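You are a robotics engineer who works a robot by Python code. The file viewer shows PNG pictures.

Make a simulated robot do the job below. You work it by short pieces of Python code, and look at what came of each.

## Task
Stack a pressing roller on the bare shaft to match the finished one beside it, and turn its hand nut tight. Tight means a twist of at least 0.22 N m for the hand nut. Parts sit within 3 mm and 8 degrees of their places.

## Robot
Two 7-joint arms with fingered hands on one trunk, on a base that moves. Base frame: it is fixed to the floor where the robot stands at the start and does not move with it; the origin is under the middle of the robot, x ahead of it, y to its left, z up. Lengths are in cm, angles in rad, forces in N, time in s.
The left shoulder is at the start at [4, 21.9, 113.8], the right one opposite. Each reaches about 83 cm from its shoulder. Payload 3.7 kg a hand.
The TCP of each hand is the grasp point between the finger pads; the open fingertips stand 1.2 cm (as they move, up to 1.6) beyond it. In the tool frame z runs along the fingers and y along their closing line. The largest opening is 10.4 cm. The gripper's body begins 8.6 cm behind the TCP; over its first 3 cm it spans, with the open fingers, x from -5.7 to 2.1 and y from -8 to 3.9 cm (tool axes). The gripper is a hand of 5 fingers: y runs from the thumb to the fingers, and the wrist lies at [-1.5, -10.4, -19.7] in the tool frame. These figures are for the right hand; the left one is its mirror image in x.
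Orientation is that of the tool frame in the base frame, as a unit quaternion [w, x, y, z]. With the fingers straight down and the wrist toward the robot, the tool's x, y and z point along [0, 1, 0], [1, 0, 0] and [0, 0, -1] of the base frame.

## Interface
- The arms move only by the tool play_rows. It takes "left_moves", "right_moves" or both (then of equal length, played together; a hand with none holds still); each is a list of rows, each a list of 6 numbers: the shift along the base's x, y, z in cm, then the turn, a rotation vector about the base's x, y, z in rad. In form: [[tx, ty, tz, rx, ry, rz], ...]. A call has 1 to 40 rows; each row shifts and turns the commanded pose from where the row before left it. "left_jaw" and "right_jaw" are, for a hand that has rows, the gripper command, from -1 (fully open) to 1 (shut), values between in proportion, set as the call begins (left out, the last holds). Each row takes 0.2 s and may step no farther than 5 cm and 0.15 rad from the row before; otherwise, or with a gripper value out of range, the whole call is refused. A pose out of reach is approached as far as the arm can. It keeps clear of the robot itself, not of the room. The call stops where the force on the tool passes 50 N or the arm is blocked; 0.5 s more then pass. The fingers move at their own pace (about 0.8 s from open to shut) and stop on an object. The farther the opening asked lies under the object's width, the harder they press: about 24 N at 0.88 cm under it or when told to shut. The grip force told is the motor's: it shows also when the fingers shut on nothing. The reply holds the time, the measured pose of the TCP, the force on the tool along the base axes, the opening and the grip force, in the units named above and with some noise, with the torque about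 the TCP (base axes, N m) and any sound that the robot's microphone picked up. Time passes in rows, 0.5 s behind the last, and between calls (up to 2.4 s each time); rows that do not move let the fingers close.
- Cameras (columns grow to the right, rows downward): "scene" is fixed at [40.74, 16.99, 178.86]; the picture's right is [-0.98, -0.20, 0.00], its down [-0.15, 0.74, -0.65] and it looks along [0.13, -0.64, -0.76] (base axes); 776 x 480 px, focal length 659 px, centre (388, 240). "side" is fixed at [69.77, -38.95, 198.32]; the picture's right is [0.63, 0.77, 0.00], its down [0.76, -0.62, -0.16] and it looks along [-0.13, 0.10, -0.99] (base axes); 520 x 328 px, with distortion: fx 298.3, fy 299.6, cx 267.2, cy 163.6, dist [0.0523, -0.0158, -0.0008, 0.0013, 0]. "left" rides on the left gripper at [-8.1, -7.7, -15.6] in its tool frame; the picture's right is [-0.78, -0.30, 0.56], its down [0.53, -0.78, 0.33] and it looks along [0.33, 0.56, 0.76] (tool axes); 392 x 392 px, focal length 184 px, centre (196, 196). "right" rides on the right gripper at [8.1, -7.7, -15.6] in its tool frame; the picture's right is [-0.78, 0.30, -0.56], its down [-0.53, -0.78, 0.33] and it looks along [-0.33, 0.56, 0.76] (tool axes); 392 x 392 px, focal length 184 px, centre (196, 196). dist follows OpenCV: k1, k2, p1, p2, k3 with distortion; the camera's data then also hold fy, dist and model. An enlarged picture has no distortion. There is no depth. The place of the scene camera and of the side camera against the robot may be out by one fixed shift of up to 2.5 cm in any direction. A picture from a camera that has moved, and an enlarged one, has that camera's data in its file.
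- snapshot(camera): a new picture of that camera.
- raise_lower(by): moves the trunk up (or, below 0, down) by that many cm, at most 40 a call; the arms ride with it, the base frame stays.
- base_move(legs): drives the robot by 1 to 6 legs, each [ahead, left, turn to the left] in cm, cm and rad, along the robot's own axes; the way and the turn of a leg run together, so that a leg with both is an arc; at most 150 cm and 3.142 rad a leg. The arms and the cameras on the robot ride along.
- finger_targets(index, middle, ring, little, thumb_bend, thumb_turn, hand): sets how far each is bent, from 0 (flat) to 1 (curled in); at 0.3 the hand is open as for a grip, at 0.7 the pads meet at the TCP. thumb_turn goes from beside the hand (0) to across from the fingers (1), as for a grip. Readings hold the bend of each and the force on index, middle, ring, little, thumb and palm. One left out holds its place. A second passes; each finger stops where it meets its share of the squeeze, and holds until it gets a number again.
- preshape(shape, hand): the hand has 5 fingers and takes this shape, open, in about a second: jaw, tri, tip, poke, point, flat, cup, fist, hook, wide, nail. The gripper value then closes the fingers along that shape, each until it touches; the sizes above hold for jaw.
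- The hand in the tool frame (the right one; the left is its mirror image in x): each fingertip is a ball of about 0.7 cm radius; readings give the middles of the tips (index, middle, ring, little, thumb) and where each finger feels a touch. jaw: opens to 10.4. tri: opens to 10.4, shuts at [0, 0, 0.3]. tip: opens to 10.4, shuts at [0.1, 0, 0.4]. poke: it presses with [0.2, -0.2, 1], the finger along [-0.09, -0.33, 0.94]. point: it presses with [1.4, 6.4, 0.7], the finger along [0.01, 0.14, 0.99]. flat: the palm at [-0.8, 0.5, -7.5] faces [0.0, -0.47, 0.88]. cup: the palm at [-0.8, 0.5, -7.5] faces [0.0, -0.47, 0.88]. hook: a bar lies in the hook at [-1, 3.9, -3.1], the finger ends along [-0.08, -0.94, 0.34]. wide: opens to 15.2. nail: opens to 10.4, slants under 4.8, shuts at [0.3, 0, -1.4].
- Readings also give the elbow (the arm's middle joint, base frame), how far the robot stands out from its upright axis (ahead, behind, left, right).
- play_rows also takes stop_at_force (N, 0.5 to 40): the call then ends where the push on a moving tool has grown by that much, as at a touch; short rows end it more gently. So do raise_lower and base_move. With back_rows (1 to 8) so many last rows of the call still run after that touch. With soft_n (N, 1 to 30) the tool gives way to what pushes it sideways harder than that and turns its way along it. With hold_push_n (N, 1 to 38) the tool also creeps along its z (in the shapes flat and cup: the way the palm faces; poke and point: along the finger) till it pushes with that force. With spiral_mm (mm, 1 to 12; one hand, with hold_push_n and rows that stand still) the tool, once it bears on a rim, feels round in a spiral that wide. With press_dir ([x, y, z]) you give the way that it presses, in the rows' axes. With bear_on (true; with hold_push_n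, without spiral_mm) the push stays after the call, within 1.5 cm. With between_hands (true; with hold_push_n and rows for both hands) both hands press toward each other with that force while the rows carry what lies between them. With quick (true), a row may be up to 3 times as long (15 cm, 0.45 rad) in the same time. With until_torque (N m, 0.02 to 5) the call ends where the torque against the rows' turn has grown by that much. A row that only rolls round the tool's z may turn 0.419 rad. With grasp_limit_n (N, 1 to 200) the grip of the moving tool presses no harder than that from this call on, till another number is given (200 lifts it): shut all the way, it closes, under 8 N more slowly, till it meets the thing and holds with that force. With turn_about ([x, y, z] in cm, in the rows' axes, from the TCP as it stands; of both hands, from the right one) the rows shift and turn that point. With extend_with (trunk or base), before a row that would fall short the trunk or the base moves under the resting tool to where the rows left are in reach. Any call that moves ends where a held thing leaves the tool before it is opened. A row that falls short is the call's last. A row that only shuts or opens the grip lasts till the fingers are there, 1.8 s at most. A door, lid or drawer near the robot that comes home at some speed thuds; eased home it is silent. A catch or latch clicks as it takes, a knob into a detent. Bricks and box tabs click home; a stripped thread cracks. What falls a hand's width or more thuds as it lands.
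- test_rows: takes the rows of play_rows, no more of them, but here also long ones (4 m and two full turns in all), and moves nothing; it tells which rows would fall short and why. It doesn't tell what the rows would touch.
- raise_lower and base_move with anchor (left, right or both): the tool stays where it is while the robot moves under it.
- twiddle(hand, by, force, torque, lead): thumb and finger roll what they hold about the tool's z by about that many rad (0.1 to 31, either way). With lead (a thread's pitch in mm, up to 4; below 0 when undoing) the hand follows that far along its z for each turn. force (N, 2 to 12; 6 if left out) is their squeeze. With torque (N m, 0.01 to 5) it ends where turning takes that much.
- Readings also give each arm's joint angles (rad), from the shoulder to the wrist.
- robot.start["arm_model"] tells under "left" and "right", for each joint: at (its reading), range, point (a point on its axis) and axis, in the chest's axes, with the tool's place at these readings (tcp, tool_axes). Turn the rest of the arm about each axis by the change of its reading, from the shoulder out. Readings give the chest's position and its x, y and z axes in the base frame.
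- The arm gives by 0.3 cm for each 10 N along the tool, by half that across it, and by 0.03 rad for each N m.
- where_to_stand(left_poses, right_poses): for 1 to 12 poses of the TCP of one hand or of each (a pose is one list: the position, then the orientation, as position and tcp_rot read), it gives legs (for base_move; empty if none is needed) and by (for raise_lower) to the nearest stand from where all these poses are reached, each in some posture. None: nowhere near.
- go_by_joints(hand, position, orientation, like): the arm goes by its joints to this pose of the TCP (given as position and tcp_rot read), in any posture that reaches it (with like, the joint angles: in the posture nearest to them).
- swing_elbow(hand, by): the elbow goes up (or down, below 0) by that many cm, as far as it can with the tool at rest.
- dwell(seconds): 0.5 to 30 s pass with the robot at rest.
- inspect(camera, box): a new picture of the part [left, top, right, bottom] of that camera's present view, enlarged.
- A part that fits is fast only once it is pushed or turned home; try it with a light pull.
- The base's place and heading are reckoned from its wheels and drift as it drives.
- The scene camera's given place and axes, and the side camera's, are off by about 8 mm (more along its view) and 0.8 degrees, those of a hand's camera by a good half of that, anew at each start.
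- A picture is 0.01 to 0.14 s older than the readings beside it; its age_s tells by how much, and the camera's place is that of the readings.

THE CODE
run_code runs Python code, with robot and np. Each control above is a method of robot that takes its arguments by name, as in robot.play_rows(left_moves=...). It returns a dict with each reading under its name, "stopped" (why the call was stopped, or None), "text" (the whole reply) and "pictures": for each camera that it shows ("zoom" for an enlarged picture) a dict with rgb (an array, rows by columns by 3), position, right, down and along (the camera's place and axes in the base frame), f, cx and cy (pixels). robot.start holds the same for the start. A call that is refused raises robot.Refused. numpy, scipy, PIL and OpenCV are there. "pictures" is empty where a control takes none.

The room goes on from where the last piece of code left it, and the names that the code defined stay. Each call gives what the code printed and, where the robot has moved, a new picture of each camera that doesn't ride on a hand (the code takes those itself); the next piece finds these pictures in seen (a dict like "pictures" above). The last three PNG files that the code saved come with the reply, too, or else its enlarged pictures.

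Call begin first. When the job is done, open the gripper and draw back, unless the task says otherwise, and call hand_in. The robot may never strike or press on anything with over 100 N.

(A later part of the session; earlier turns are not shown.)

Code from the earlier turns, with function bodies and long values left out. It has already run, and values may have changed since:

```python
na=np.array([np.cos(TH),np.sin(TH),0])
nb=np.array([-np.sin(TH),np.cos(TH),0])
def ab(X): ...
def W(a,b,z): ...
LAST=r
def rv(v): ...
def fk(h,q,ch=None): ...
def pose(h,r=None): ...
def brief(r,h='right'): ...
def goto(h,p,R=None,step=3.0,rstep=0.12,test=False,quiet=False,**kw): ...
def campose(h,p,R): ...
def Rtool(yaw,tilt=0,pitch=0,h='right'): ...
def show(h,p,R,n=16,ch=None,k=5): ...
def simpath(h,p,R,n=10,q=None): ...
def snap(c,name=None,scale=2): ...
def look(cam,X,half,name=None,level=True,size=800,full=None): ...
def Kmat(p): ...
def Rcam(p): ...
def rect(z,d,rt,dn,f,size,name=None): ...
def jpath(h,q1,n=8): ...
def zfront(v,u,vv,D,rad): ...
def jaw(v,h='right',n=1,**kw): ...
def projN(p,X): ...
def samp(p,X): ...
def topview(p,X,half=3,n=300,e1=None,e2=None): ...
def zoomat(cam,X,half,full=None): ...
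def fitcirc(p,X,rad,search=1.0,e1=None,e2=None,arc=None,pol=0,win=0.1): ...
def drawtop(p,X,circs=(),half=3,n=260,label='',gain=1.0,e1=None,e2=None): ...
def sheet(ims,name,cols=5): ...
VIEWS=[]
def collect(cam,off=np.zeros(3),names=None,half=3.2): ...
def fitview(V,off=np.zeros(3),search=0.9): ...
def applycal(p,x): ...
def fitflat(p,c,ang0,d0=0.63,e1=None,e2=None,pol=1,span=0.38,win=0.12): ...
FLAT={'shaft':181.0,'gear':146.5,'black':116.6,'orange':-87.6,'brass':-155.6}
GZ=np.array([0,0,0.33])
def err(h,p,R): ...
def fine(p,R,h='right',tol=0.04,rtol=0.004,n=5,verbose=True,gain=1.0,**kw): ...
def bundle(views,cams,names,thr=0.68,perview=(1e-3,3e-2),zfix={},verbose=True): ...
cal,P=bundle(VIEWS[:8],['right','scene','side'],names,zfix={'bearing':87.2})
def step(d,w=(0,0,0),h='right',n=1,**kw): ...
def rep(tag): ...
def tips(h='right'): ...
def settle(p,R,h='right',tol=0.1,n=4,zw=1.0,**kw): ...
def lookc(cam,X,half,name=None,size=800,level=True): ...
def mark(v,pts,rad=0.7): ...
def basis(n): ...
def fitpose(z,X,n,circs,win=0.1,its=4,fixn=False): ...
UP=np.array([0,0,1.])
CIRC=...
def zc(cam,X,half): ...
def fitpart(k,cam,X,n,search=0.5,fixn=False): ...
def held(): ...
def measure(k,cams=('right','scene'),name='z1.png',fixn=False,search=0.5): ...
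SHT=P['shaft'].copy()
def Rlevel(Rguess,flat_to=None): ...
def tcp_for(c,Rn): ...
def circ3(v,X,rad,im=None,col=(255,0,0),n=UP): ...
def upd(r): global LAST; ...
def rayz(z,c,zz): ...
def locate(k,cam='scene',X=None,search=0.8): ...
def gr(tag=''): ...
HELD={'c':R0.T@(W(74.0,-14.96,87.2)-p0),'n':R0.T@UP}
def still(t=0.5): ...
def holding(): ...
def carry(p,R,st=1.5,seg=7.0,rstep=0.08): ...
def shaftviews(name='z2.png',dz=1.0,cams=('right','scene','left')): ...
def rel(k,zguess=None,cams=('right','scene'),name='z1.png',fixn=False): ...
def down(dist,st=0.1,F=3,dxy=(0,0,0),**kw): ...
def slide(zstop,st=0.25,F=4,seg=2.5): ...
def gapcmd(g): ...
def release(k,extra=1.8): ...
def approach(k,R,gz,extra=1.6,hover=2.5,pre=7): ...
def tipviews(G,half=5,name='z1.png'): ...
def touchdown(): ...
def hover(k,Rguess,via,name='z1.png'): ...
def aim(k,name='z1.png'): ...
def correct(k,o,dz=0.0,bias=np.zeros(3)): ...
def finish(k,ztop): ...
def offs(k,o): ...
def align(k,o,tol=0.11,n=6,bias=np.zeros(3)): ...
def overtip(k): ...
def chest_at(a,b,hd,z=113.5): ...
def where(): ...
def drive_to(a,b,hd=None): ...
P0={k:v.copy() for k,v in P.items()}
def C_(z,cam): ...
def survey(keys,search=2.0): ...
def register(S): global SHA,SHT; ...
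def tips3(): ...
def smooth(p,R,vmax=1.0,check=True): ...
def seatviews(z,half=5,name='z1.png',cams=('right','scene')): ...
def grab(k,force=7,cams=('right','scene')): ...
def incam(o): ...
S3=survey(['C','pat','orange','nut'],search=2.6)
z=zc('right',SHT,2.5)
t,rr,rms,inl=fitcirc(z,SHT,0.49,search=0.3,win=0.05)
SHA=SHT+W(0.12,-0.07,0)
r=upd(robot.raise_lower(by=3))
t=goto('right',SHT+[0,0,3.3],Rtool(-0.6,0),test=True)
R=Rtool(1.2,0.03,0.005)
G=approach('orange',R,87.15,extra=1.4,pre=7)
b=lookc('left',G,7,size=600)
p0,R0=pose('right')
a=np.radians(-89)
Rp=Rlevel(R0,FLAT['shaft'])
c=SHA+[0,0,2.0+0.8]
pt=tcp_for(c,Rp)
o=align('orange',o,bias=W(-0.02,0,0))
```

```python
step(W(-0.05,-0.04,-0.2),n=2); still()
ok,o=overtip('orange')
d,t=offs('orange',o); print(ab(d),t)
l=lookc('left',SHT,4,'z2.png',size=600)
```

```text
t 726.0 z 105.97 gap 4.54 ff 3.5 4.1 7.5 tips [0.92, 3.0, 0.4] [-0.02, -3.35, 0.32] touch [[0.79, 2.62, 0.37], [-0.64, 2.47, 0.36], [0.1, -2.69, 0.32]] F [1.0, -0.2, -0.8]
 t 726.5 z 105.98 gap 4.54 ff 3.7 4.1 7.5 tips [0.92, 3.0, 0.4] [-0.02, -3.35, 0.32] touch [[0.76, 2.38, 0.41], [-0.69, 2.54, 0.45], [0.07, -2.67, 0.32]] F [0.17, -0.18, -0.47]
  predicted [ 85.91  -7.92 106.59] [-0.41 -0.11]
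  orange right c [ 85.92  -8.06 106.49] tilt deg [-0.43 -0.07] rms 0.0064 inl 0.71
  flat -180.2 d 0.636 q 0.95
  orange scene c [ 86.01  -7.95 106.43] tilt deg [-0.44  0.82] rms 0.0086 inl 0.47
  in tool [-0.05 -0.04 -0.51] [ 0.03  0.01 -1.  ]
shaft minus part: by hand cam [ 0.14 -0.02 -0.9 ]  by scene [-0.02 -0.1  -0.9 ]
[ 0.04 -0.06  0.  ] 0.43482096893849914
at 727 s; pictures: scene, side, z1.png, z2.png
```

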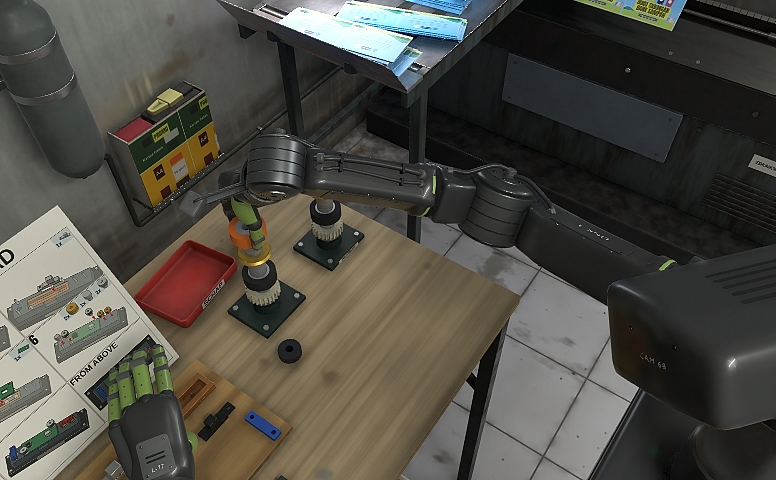

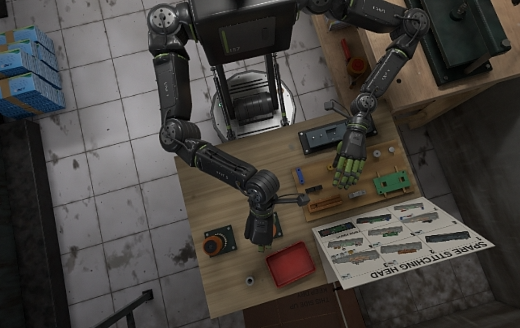

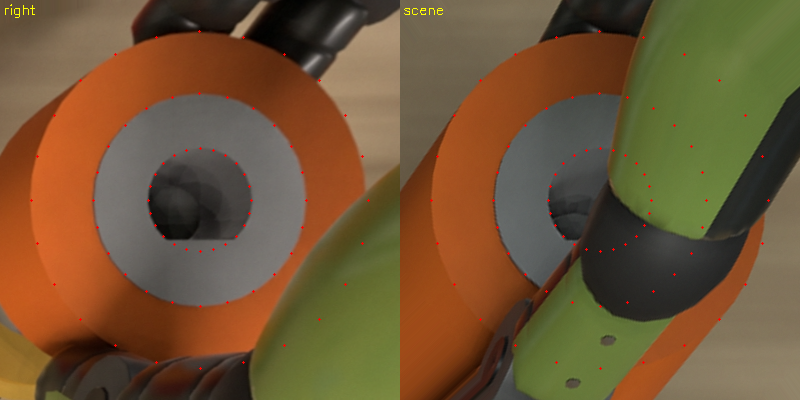

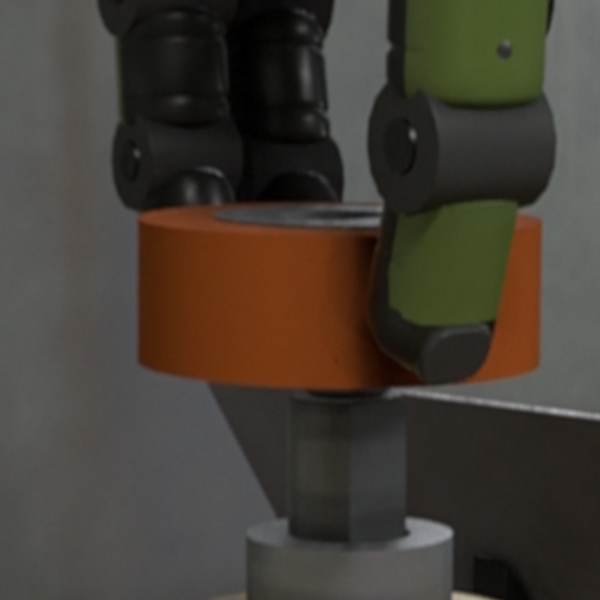

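```python
step(W(0.0,-0.09,0)); still()
r=down(1.2)
if not r['stopped']:
    still(); r=down(1.6,st=0.1,F=3); still(); gr()
print(ab(held()[0]),'expected top 104.2')
seatviews(103.5,4,cams=('right','scene','left'))
```

```text
!! stopped in row 6 (right hand): the force on the tool changed by as much as was asked; the commanded pose now lies on the row's line, as far along as the tool got {}
 t 729.2 z 105.58 gap 4.49 ff 3.3 3.9 8.2 tips [0.72, 2.83, 0.37] [-0.02, -3.35, 0.32] touch [[0.83, 2.42, 0.42], [-0.74, 2.34, 0.31], [0.1, -2.75, 0.28]] F [-1.2, 0.5, -1.5]
[ 86.07  -8.37 106.09] expected top 104.2
at 729 s; pictures: scene, side, z1.png
```

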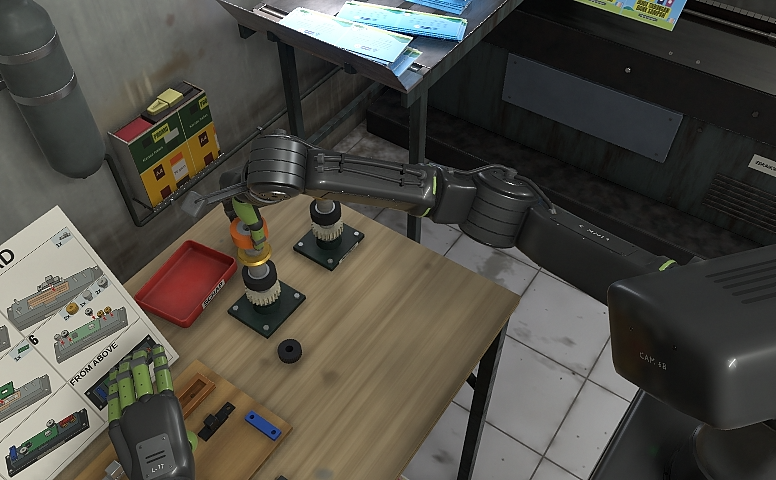

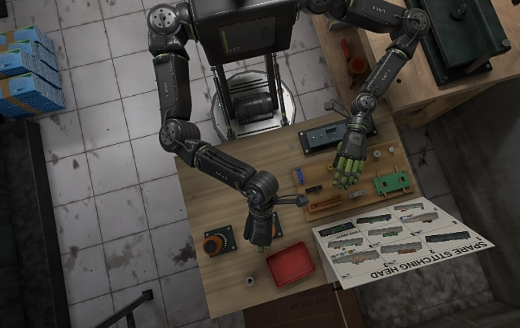

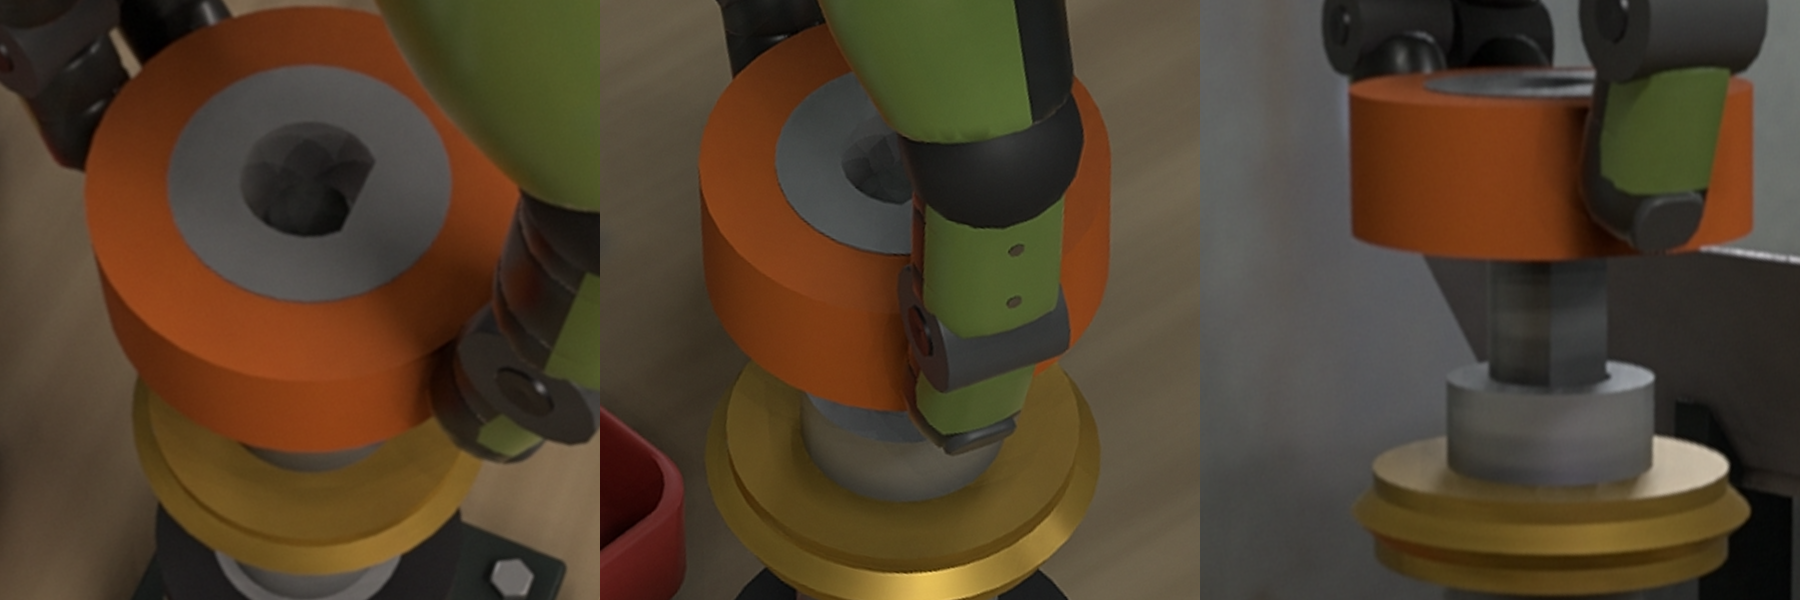

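```python
still(); gr(); o=aim('orange')
step(W(-0.07,0.04,0)); still(); gr()
r=down(1.0)
if not r['stopped']:
    still(); r=down(1.4,st=0.1,F=3)
still(); gr()
print(ab(held()[0]),'expected top 104.2')
seatviews(103.5,4,cams=('right','scene','left'))
```

```text
t 729.7 z 105.61 gap 4.49 ff 3.1 3.8 8.5 tips [0.72, 2.83, 0.37] [-0.02, -3.35, 0.32] touch [[0.88, 2.39, 0.36], [-0.71, 2.4, 0.35], [0.12, -2.83, 0.25]] F [-1.82, 0.58, -1.95]
  predicted [ 86.08  -8.36 106.12] [-0.35 -0.15]
  orange right c [ 85.91  -8.18 106.15] tilt deg [0.23 1.18] rms 0.0066 inl 0.71
  flat 180.0 d 0.637 q 0.90
  orange scene c [ 86.19  -8.25 105.97] tilt deg [0.15 2.09] rms 0.0082 inl 0.46
  in tool [ 0.06 -0.27 -0.54] [ 0.06  0.01 -1.  ]
shaft minus part: by hand cam [ 0.15  0.09 -0.56]  by scene [-0.11  0.13 -0.56]
 t 730.8 z 105.58 gap 4.49 ff 3.5 3.9 7.7 tips [0.72, 2.83, 0.37] [-0.02, -3.35, 0.32] touch [[0.83, 2.34, 0.36], [-0.78, 2.43, 0.46], [0.08, -2.84, 0.29]] F [-0.4, 0.37, -0.24]
 t 733.7 z 104.69 gap 4.48 ff 4.2 4.3 6.9 tips [0.88, 3.06, 0.36] [0.07, -3.37, 0.27] touch [[0.78, 2.56, 0.36], [-0.72, 2.57, 0.43], [0.19, -2.67, 0.32]] F [2.2, 0.6, 0.1]
!! stopped in row 14 (right hand): the force on the tool changed by as much as was asked; the commanded pose now lies on the row's line, as far along as the tool got {}
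 t 737.5 z 103.67 gap 4.59 ff 4.2 3.9 7.5 tips [0.88, 3.06, 0.36] [-0.02, -3.25, 0.31] touch [[0.94, 2.52, 0.49], [-0.72, 2.46, 0.38], [0.06, -2.69, 0.27]] F [1.0, -0.2, 1.5]
 t 738.0 z 103.67 gap 4.59 ff 4.3 4.0 7.4 tips [0.88, 3.06, 0.36] [-0.02, -3.25, 0.31] touch [[0.94, 2.52, 0.41], [-0.72, 2.47, 0.42], [0.03, -2.76, 0.21]] F [1.4, -0.27, 1.17]
[ 85.6   -8.13 104.21] expected top 104.2
at 738 s; pictures: scene, side, z1.png
```

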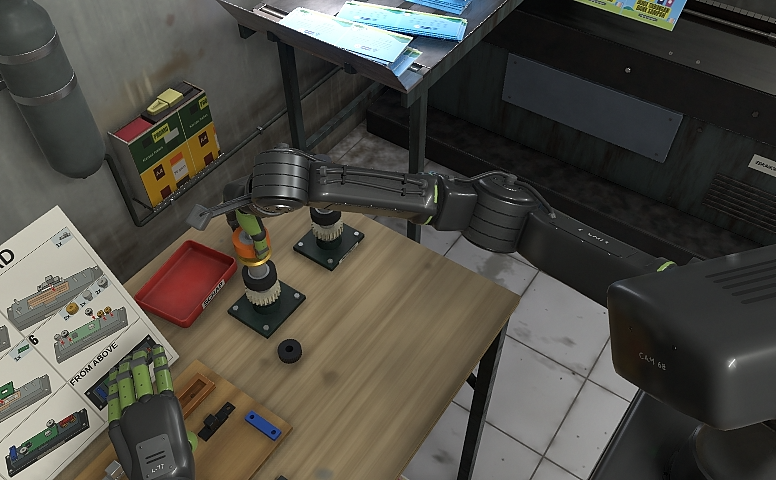

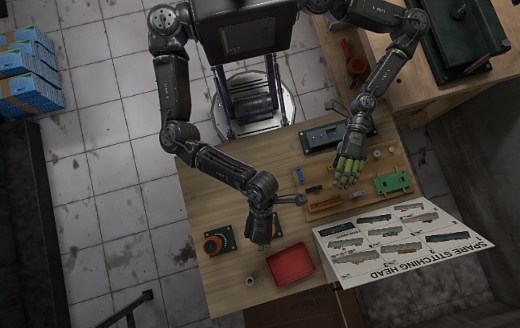

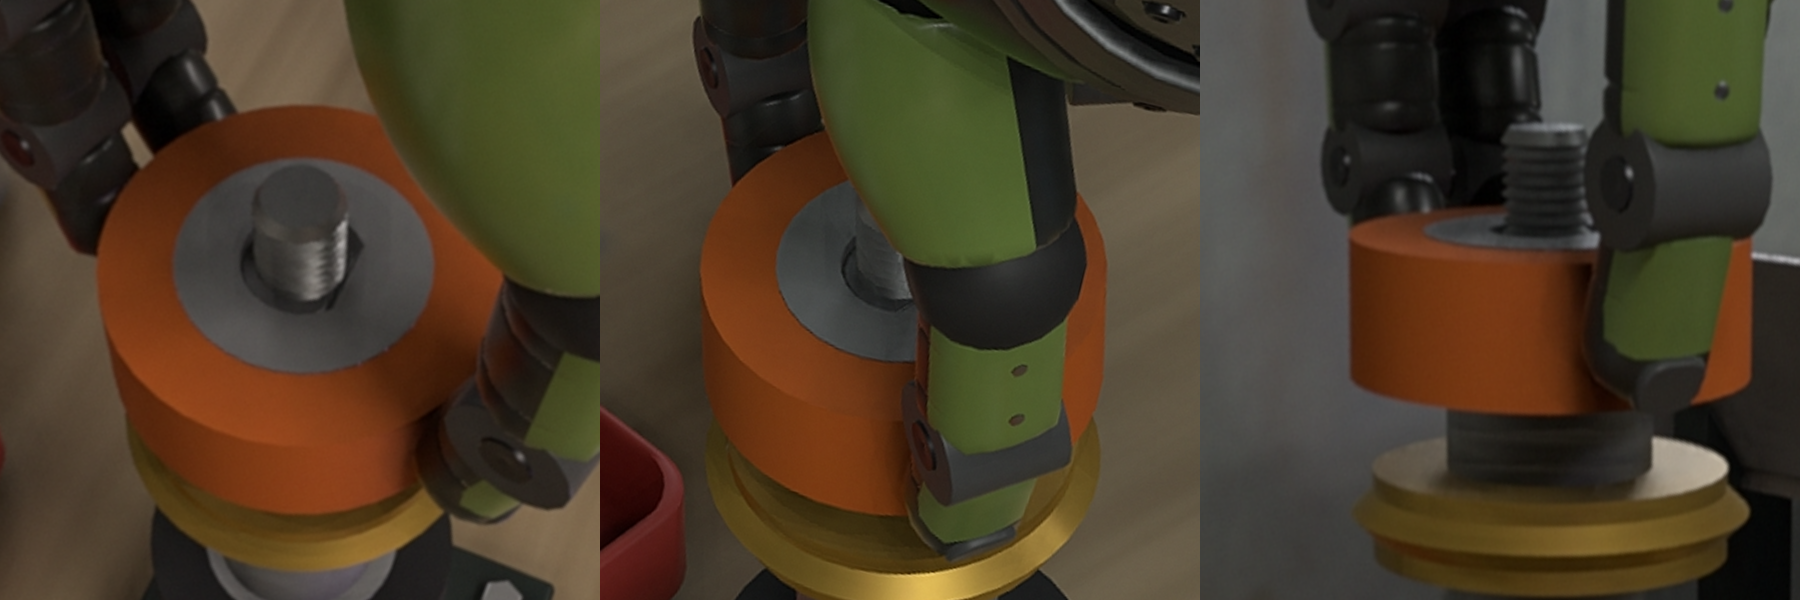

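```python
jaw(gapcmd(7.4),n=3); gr('open')
step([0,0,7],n=7)
goto('right',W(74,-9,112),Rtool(0.2,0.2),quiet=True)
pL,RL=pose('left'); goto('left',pL+W(-3,0,0),RL)
r=upd(robot.base_move(legs=[[3.5,0,0]])); print(where(),r['stopped'])
still()
P0.pop('orange',None)
S4=survey(['C','pat','nut'],search=1.0)
z=zc('right',SHT,2.5); t,rr,rms,inl=fitcirc(z,SHT,0.49,search=0.6,win=0.05); print('tip',ab(t),rr,inl,'model',ab(SHT))
sheet([drawtop(z,t,[(t,rr)],half=1.5,n=400,gain=1.4)],'z3.png',1)
b=lookc('scene',P['nut']-[0,0,1],3,'z2.png',size=500)
```

```text
open t 739.7 z 103.64 gap 7.66 ff 0.0 0.0 0.0 tips [0.81, 4.36, 0.37] [0.02, -4.53, 0.34] touch [] F [0.44, -0.04, 0.19]
left t 744.0 ab [ 72.17  16.86 104.94] F [0.0, -0.3, -0.1] T [0.01, 0.0, -0.01] gap 10.38 grip 0.0 ff [0.0, 0.0, 0.0, 0.0, 0.0, 0.1] q [0.817, 1.199, -1.037, 2.166, -0.276, -0.358, 1.6] elb [ 35.3   52.47 109.58] stopped None
    left joints allow a turn about the tool's z of : [5.061, -2.269]
(array([23.03,  1.81]), -0.031000000000000028) None
C [101.29 -18.24  89.11] shift [-0.08 -0.1   0.  ] r 0.830 inl 1.00
pat [ 85.15 -23.99 106.27] shift [-0.9   1.02  0.  ] r 0.578 inl 0.47
nut [76.26 -3.08 88.02] shift [-0.13 -0.1   0.  ] r 0.544 inl 0.51
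tip [ 86.24  -8.49 105.59] 0.48992036186909566 0.48333333333333334 model [ 85.94  -8.01 105.59]
at 746 s; pictures: scene, side, z1.png, z3.png, z2.png
```

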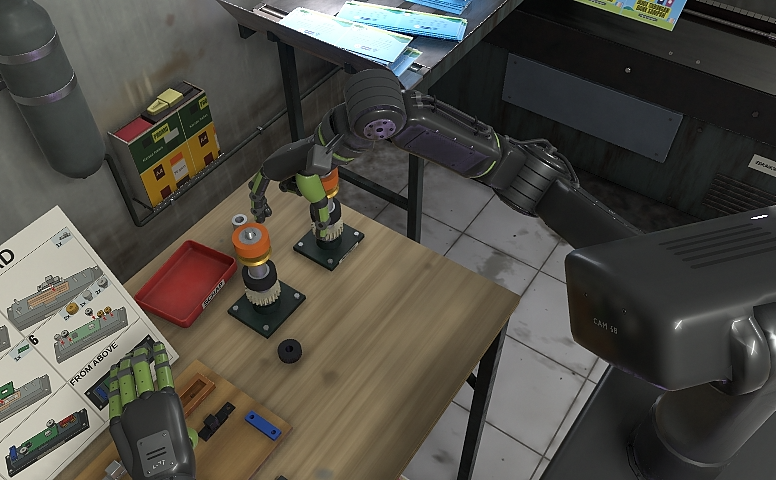

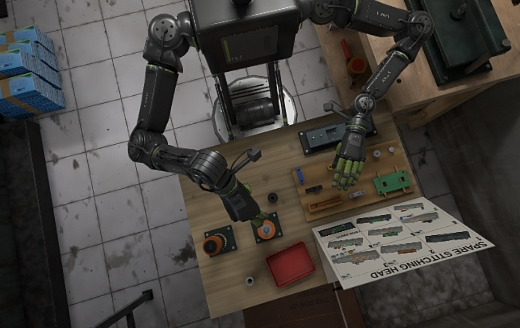

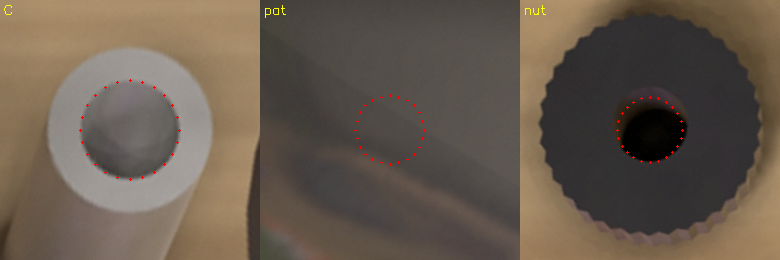

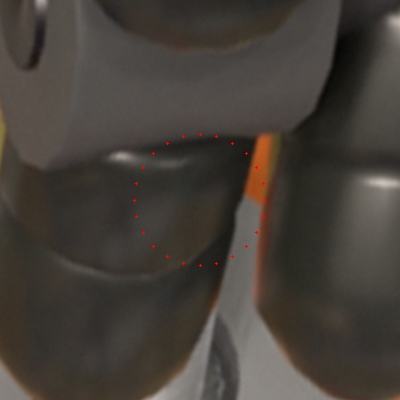

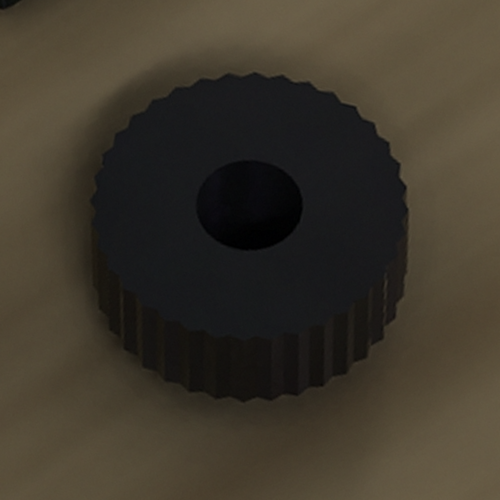

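```python
goto('right',W(80,-12,112),Rtool(0.5,0.0),quiet=True); still()
z=zc('right',SHT,2.5); t,rr,rms,inl=fitcirc(z,SHT,0.49,search=0.4,win=0.05); print('tip',ab(t),rr,inl,'model',ab(SHT))
im1=drawtop(z,t,[(t,rr)],half=1.5,n=400,gain=1.4)
c,n,z,im2=fitpart('orange','right',np.r_[SHT[:2],104.2],UP,search=0.4); print('orange top',ab(c))
sheet([im1,im2],'z3.png',2)
z=C_(VIEWS[6]['z']['nut'],'side') if False else zc('scene',P['nut'],2.8)
cn=fitcirc(z,P['nut'],0.63,search=0.3,pol=1); print(cn[1:]); print(fitcirc(z,cn[0],1.86,search=0,win=0.12,pol=1)[1:])
CIRC['nut']=[(1.86,0,0),(0.628,0,1)]
R=Rtool(0.2,0.02,0.0)
goto('right',W(75,-5,110),R,quiet=True)
G=approach('nut',R,87.3,extra=1.4,pre=8)
step([0,0,-0.35],n=2); still(); gr(); print([ab(t) for t in tips3()])
a=lookc('right',G,5,size=600); b=lookc('side',G,12,size=600)
sheet([mark(a,tips3()),b['rgb']],'z2.png',2)
```

```text
tip [ 85.54  -8.25 105.59] 0.45835867065943947 0.49166666666666664 model [ 85.94  -8.01 105.59]
  orange right c [ 85.74  -8.14 104.33] tilt deg [0.56 0.08] rms 0.0082 inl 0.75
orange top [ 85.74  -8.14 104.33]
(np.float64(0.6337107933110722), 0.002280943140768873, 1.0)
(np.float64(1.8939817703069712), 0.014579287500201883, 0.5083333333333333)
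   err [-0.04, -0.03, 0.08] [-0.0014, -0.0007, 0.0006]
  nut right c [76.34 -3.07 88.01] tilt deg [ 0. -0.] rms 0.0065 inl 0.72
located [76.35 -3.08 88.  ] was [76.39 -2.98 88.02]
   err [0.06, 0.0, 0.05] [0.0058, -0.0, -0.001]
 t 758.1 z 87.64 gap 5.21 ff 0.0 0.0 0.0 tips [0.74, 3.41, 0.4] [-0.05, -3.38, 0.35] touch [] F [0.19, 0.16, 0.11]
[array([79.49, -1.62, 87.25]), array([79.78, -3.26, 87.19]), array([72.99, -3.75, 87.29])]
at 758 s; pictures: scene, side, z3.png, z2.png
```

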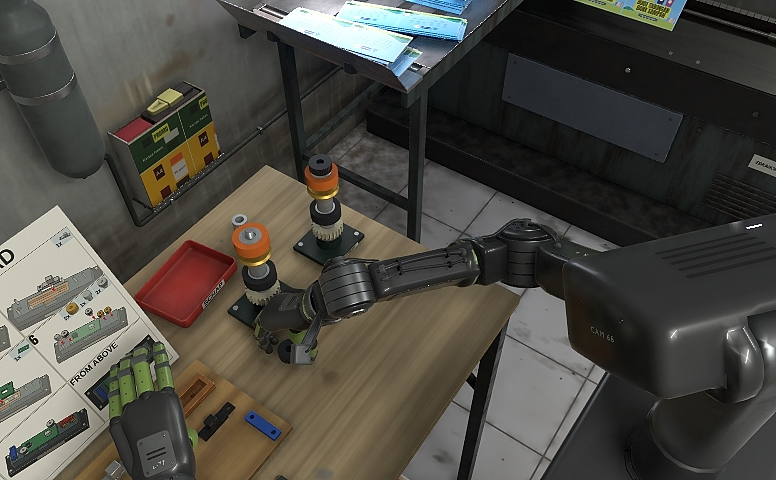

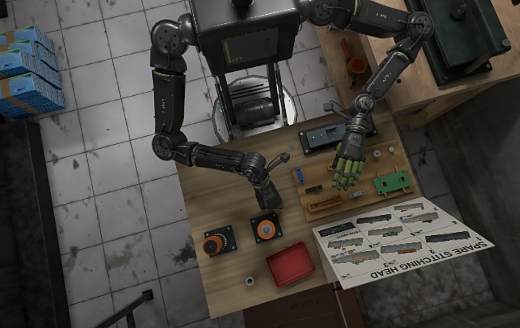

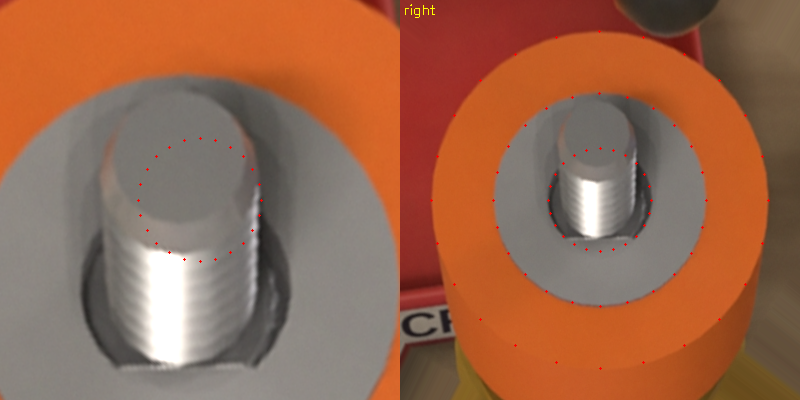

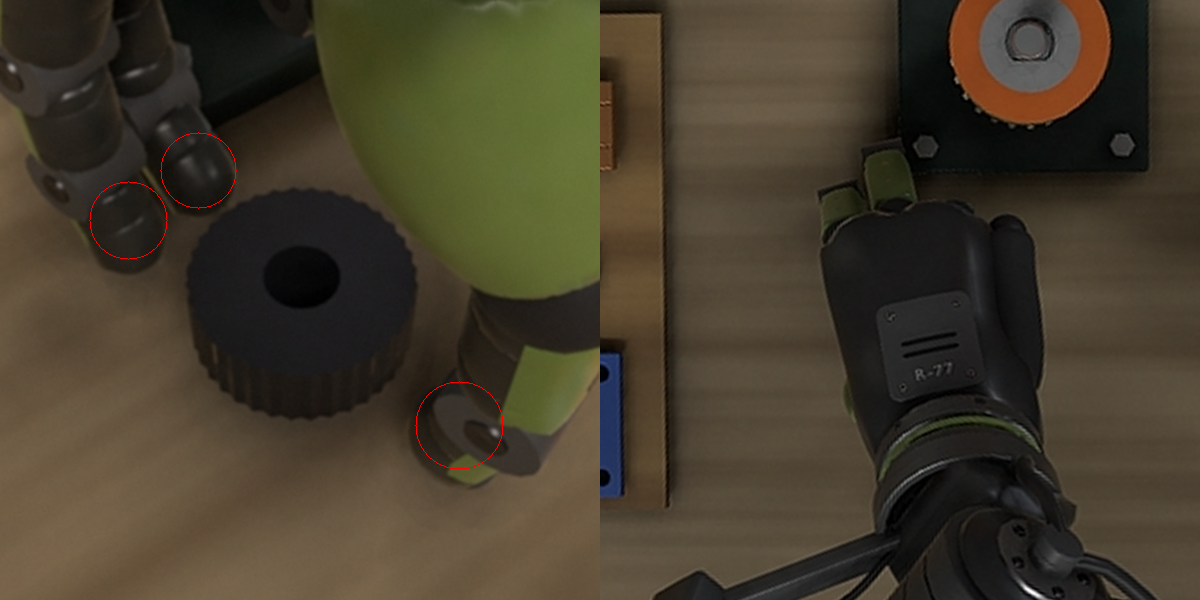

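```python
SHA=W(85.87,-8.1,105.59)
CIRC['nut']=[(1.86,0,0),(0.633,0,1)]
o=grab('nut',force=8,cams=['right']); incam(o)
print(LAST['right_fingertips'])
```

```text
shut t 759.8 z 87.64 gap 3.14 ff 1.3 2.4 4.5 tips [0.88, 2.03, 0.44] [-0.04, -2.46, 0.27] touch [[0.53, 1.72, 0.48], [-0.52, 1.73, 0.38], [0.12, -1.85, 0.35]] F [0.19, 0.01, 0.2]
  predicted [76.35 -3.08 88.  ] [-0. -0.]
  nut right c [76.21 -3.13 87.93] tilt deg [ 0.35 -0.46] rms 0.0074 inl 0.78
  in tool [-0.08 -0.09 -0.28] [ 0.  0. -1.]
lift t 761.6 z 88.29 gap 2.9 ff 3.5 4.2 7.1 tips [0.78, 2.13, 0.4] [-0.06, -2.5, 0.35] touch [[0.58, 1.69, 0.42], [-0.64, 1.84, 0.4], [0.0, -1.93, 0.28]] F [-0.3, 0.1, -1.4]
hold t 763.1 z 88.26 gap 2.9 ff 3.3 4.5 7.3 tips [0.78, 2.13, 0.4] [-0.06, -2.5, 0.35] touch [[0.62, 1.62, 0.5], [-0.64, 1.82, 0.41], [0.15, -1.93, 0.32]] F [0.01, -0.03, -1.53]
  predicted [76.23 -3.12 88.54] [ 0.19 -0.51]
  nut right c [76.4  -3.14 88.57] tilt deg [ 0.61 -1.96] rms 0.0071 inl 0.78
  in tool [-0.13  0.08 -0.32] [-0.02  0.   -1.  ]
  IN CAM (tool axes) [-8.417, 7.557, 15.73] [-0.0, 3.836, 18.992]
[[0.78, 2.13, 0.4], [-0.94, 2.16, 0.42], [-2.5, -0.4, -6.6], [-3.64, -0.58, -7.12], [-0.06, -2.5, 0.35]]
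at 763 s; pictures: scene, side, z1.png
```

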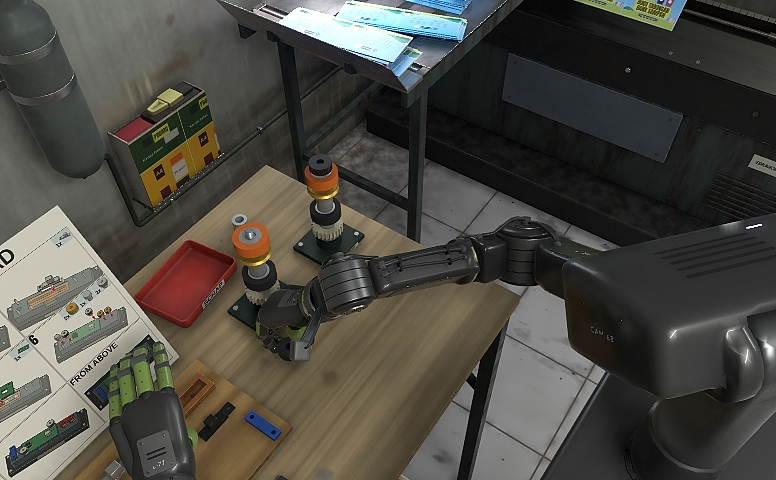

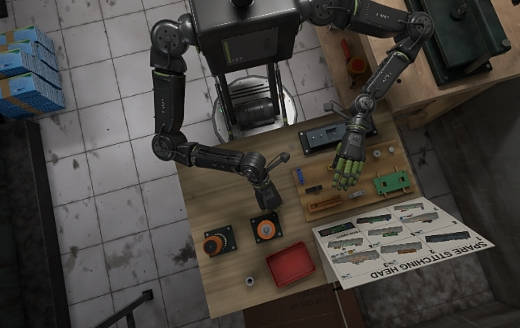

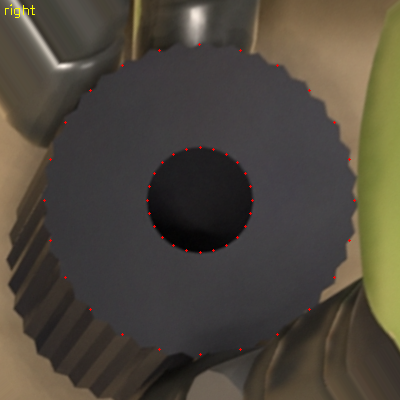

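```python
p0,R0=pose('right')
smooth(W(75,-3.5,98),R0); smooth(W(76,-5,109.8),R0)
still(); o=measure('nut',cams=['right']); incam(o)
HELD['n']=np.array([-0.012,0,-1.0]); HELD['n']/=np.linalg.norm(HELD['n'])
Rp=Rlevel(Rtool(0.85,0)); c=SHA+[0,0,2.0+0.7]; pt=tcp_for(c,Rp)
simpath('right',pt,Rp,n=2); t=goto('right',pt+[0,0,1],Rp,test=True)
smooth(pt+[0,0,1.0],Rp); smooth(pt,Rp); still(); brief(LAST)
o=aim('nut'); incam(o)
shaftviews()
```

```text
t 766.9 z 98.16 gap 3.06 ff 3.4 4.5 7.1 tips [0.78, 2.13, 0.4] [-0.06, -2.5, 0.35] touch [[0.65, 1.73, 0.4], [-0.62, 1.71, 0.46], [0.0, -1.95, 0.2]] F [-0.7, 0.1, -1.0]
 t 771.1 z 109.84 gap 3.09 ff 3.0 4.7 7.4 tips [0.92, 2.03, 0.41] [-0.05, -2.44, 0.33] touch [[0.63, 1.52, 0.42], [-0.54, 1.68, 0.41], [-0.09, -1.92, 0.32]] F [-0.1, -0.7, -0.6]
  predicted [ 76.09  -5.19 110.15] [ 0.61 -1.96]
  nut right c [ 75.88  -4.93 110.22] tilt deg [ 0.27 -0.2 ] rms 0.0080 inl 0.75
  in tool [ 0.17 -0.07 -0.38] [ 0.01  0.01 -1.  ]
  IN CAM (tool axes) [-8.355, 7.493, 15.611] [-0.017, 3.801, 18.847]
   0.00 0.44 [ 1.36  0.37 -0.84  1.47  1.04 -1.57  0.3 ] [ 55.95 -30.94 112.25]
   0.00 0.54 [ 1.43  0.29 -0.82  1.06  1.23 -1.46 -0.28] [ 56.94 -28.71 114.08]
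every row is in reach
right fingertips at the last pose, as now bent (base frame): [[76.8, -40.8, 108.4], [77.6, -42.4, 108.4], [75.9, -44.9, 115.4], [76.2, -46.1, 115.9], [73.0, -43.5, 108.5]]
 t 775.5 z 108.83 gap 3.03 ff 3.2 4.6 7.5 tips [0.92, 2.03, 0.41] [-0.05, -2.44, 0.33] touch [[0.62, 1.66, 0.39], [-0.59, 1.67, 0.37], [0.12, -1.97, 0.3]] F [0.0, 0.3, -0.9]
 t 776.6 z 107.86 gap 2.99 ff 4.5 4.8 7.7 tips [0.83, 2.17, 0.4] [0.09, -2.52, 0.29] touch [[0.5, 1.68, 0.39], [-0.61, 1.7, 0.33], [0.16, -1.91, 0.26]] F [-0.1, 1.0, -2.3]
right t 777.1 ab [ 86.11  -8.19 107.86] F [-0.2, 0.1, -1.4] T [0.02, 0.02, 0.0] gap 3.1 grip 7.9 ff [4.0, 4.6, 0.0, 0.0, 7.8, 0.0] q [1.424, 0.278, -0.801, 1.058, 1.199, -1.477, -0.274] elb [ 56.54 -28.63 114.27] stopped None
    left_mean force : [-0.23, 0.08, -0.11]
    right_mean force : [0.04, 0.12, -1.34]
    right_touch : [[0.64, 1.66, 0.46], [-0.61, 1.76, 0.44], None, None, [-0.02, -1.89, 0.29]]
  predicted [ 85.93  -8.13 108.24] [-0.06  0.33]
  nut right c [ 86.02  -8.11 108.31] tilt deg [-0.42  1.  ] rms 0.0078 inl 0.73
  nut scene c [ 86.    -7.85 108.62] tilt deg [-0.57  1.06] rms 0.0068 inl 0.75
  in tool [ 0.12  0.   -0.45] [ 0.  0. -1.]
shaft minus part: by hand cam [-0.15  0.01 -2.72]  by scene [-0.3   0.02 -2.73]
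  IN CAM (tool axes) [-8.377, 7.54, 15.58] [-0.001, 3.811, 18.848]
at 777 s; pictures: scene, side, z1.png, z2.png
```

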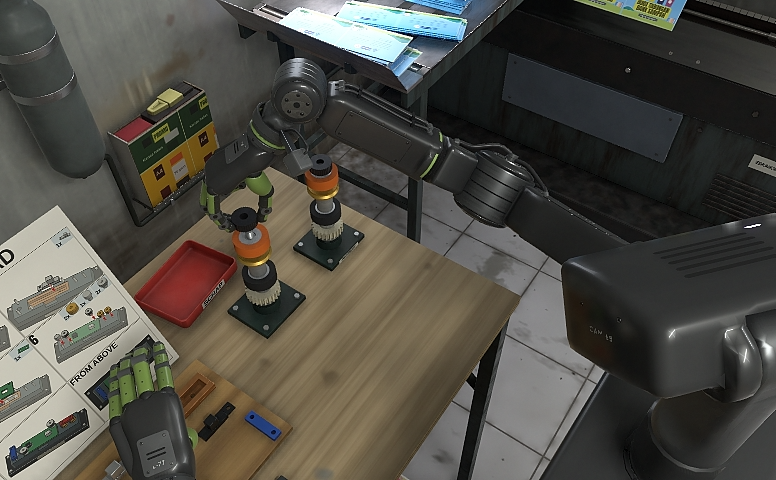

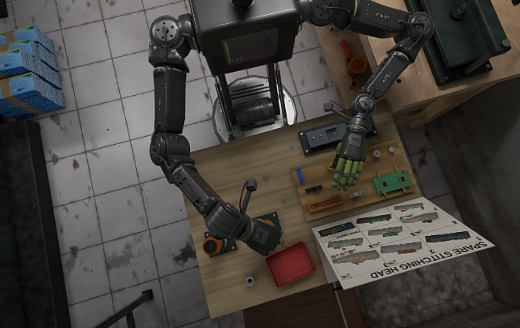

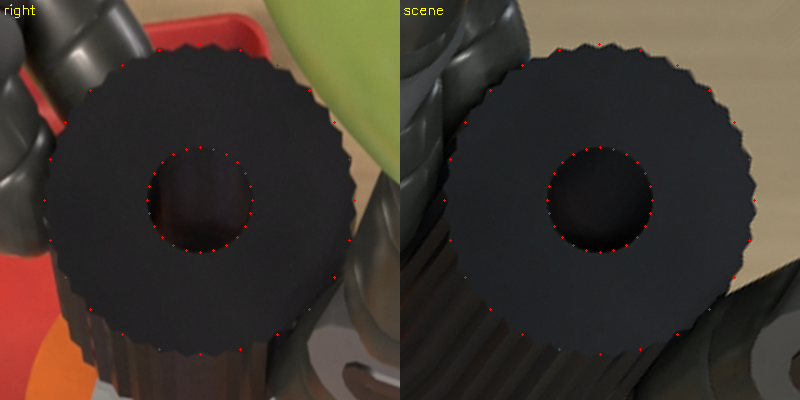

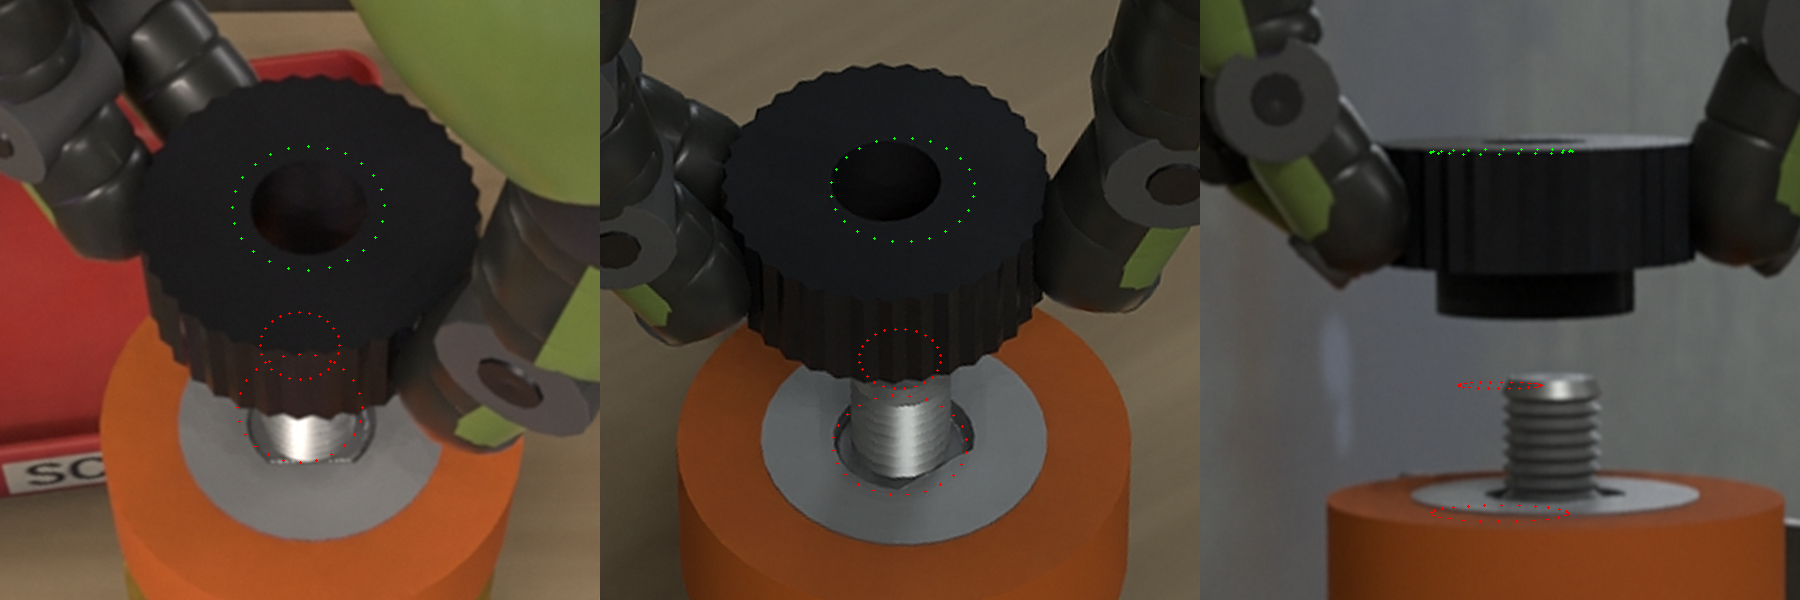

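```python
SHA=W(85.76,-8.1,105.59)
def leftcheck(name='z2.png'):
    v=lookc('left',SHT+[0,0,0.3],2.2,size=700); g=v['rgb'].astype(float).mean(-1)
    b=lookc('scene',SHT+[0,0,1],3,size=700)
    sheet([np.clip(v['rgb']*1.5,0,255).astype(np.uint8),np.clip(b['rgb']*1.5,0,255).astype(np.uint8)],name,2); print('left right-dir',ab(v['right']),'px/cm',700/4.4)
    return v
correct('nut',o,-0.4); o=aim('nut')
o=align('nut',o,tol=0.07,n=5)
v=leftcheck()
```

```text
predicted [ 85.7   -8.07 108.01] [0.25 0.08]
  nut right c [ 85.69  -8.28 108.05] tilt deg [ 0.67 -0.08] rms 0.0072 inl 0.70
  nut scene c [ 85.58  -7.86 108.4 ] tilt deg [ 0.47 -0.04] rms 0.0057 inl 0.72
  in tool [-0.01 -0.16 -0.5 ] [-0.01  0.01 -1.  ]
shaft minus part: by hand cam [ 0.07  0.18 -2.46]  by scene [ 0.09  0.05 -2.47]
 >> offset [0.1  0.11 0.  ] tilt 0.67
  predicted [ 85.89  -8.22 108.18] [ 0.65 -0.2 ]
  nut right c [ 85.94  -7.95 107.92] tilt deg [ 0.21 -0.31] rms 0.0074 inl 0.69
  nut scene c [ 85.86  -7.81 108.22] tilt deg [ 0.13 -0.34] rms 0.0069 inl 0.74
  in tool [ 0.13  0.07 -0.24] [-0.  0. -1.]
shaft minus part: by hand cam [-0.18 -0.15 -2.33]  by scene [-0.15 -0.03 -2.34]
 >> offset [-0.16 -0.1   0.  ] tilt 0.37
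  predicted [ 85.72  -8.   107.69] [ 0.23 -0.2 ]
  nut right c [ 85.9   -8.17 107.79] tilt deg [ 1.35 -1.35] rms 0.0077 inl 0.73
  nut scene c [ 85.85  -7.93 108.07] tilt deg [ 1.32 -1.24] rms 0.0080 inl 0.82
  in tool [-0.12  0.06 -0.34] [-0.03 -0.   -1.  ]
shaft minus part: by hand cam [-0.14  0.07 -2.2 ]  by scene [-0.12  0.08 -2.21]
 >> offset [-0.08  0.03  0.  ] tilt 1.91
  predicted [ 85.83  -8.06 107.77] [ 0.15 -0.12]
  nut right c [ 85.71  -8.08 107.87] tilt deg [ 0.13 -0.17] rms 0.0075 inl 0.68
  nut scene c [ 85.66  -7.77 108.15] tilt deg [ 0.09 -0.37] rms 0.0077 inl 0.77
  in tool [-0.04 -0.03 -0.45] [-0.03 -0.   -1.  ]
shaft minus part: by hand cam [ 0.05 -0.02 -2.28]  by scene [ 0.06 -0.08 -2.28]
 >> offset [ 0.06 -0.06  0.  ] tilt 0.21
  predicted [ 85.71  -8.08 107.88] [ 0.13 -0.17]
  nut right c [ 85.7   -8.08 107.89] tilt deg [ 0.18 -0.22] rms 0.0075 inl 0.71
  nut scene c [ 85.64  -7.76 108.18] tilt deg [ 0.17 -0.39] rms 0.0062 inl 0.72
  in tool [-0.04 -0.04 -0.46] [-0.03 -0.   -1.  ]
shaft minus part: by hand cam [ 0.06 -0.02 -2.3 ]  by scene [ 0.07 -0.09 -2.3 ]
 >> offset [ 0.07 -0.06  0.  ] tilt 0.29
  predicted [ 85.82  -8.05 107.97] [ 0.05 -0.32]
  nut right c [ 85.77  -8.02 108.04] tilt deg [ 0.17 -0.22] rms 0.0074 inl 0.70
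  nut scene c [ 85.75  -7.8  108.16] tilt deg [ 0.2  -0.25] rms 0.0073 inl 0.80
  in tool [ 0.01 -0.06 -0.53] [-0.03  0.   -1.  ]
shaft minus part: by hand cam [-0.01 -0.08 -2.45]  by scene [ 0.1  -0.14 -2.45]
left right-dir [-0.69 -0.73  0.  ] px/cm 159.09090909090907
at 784 s; pictures: scene, side, z1.png, z2.png
```

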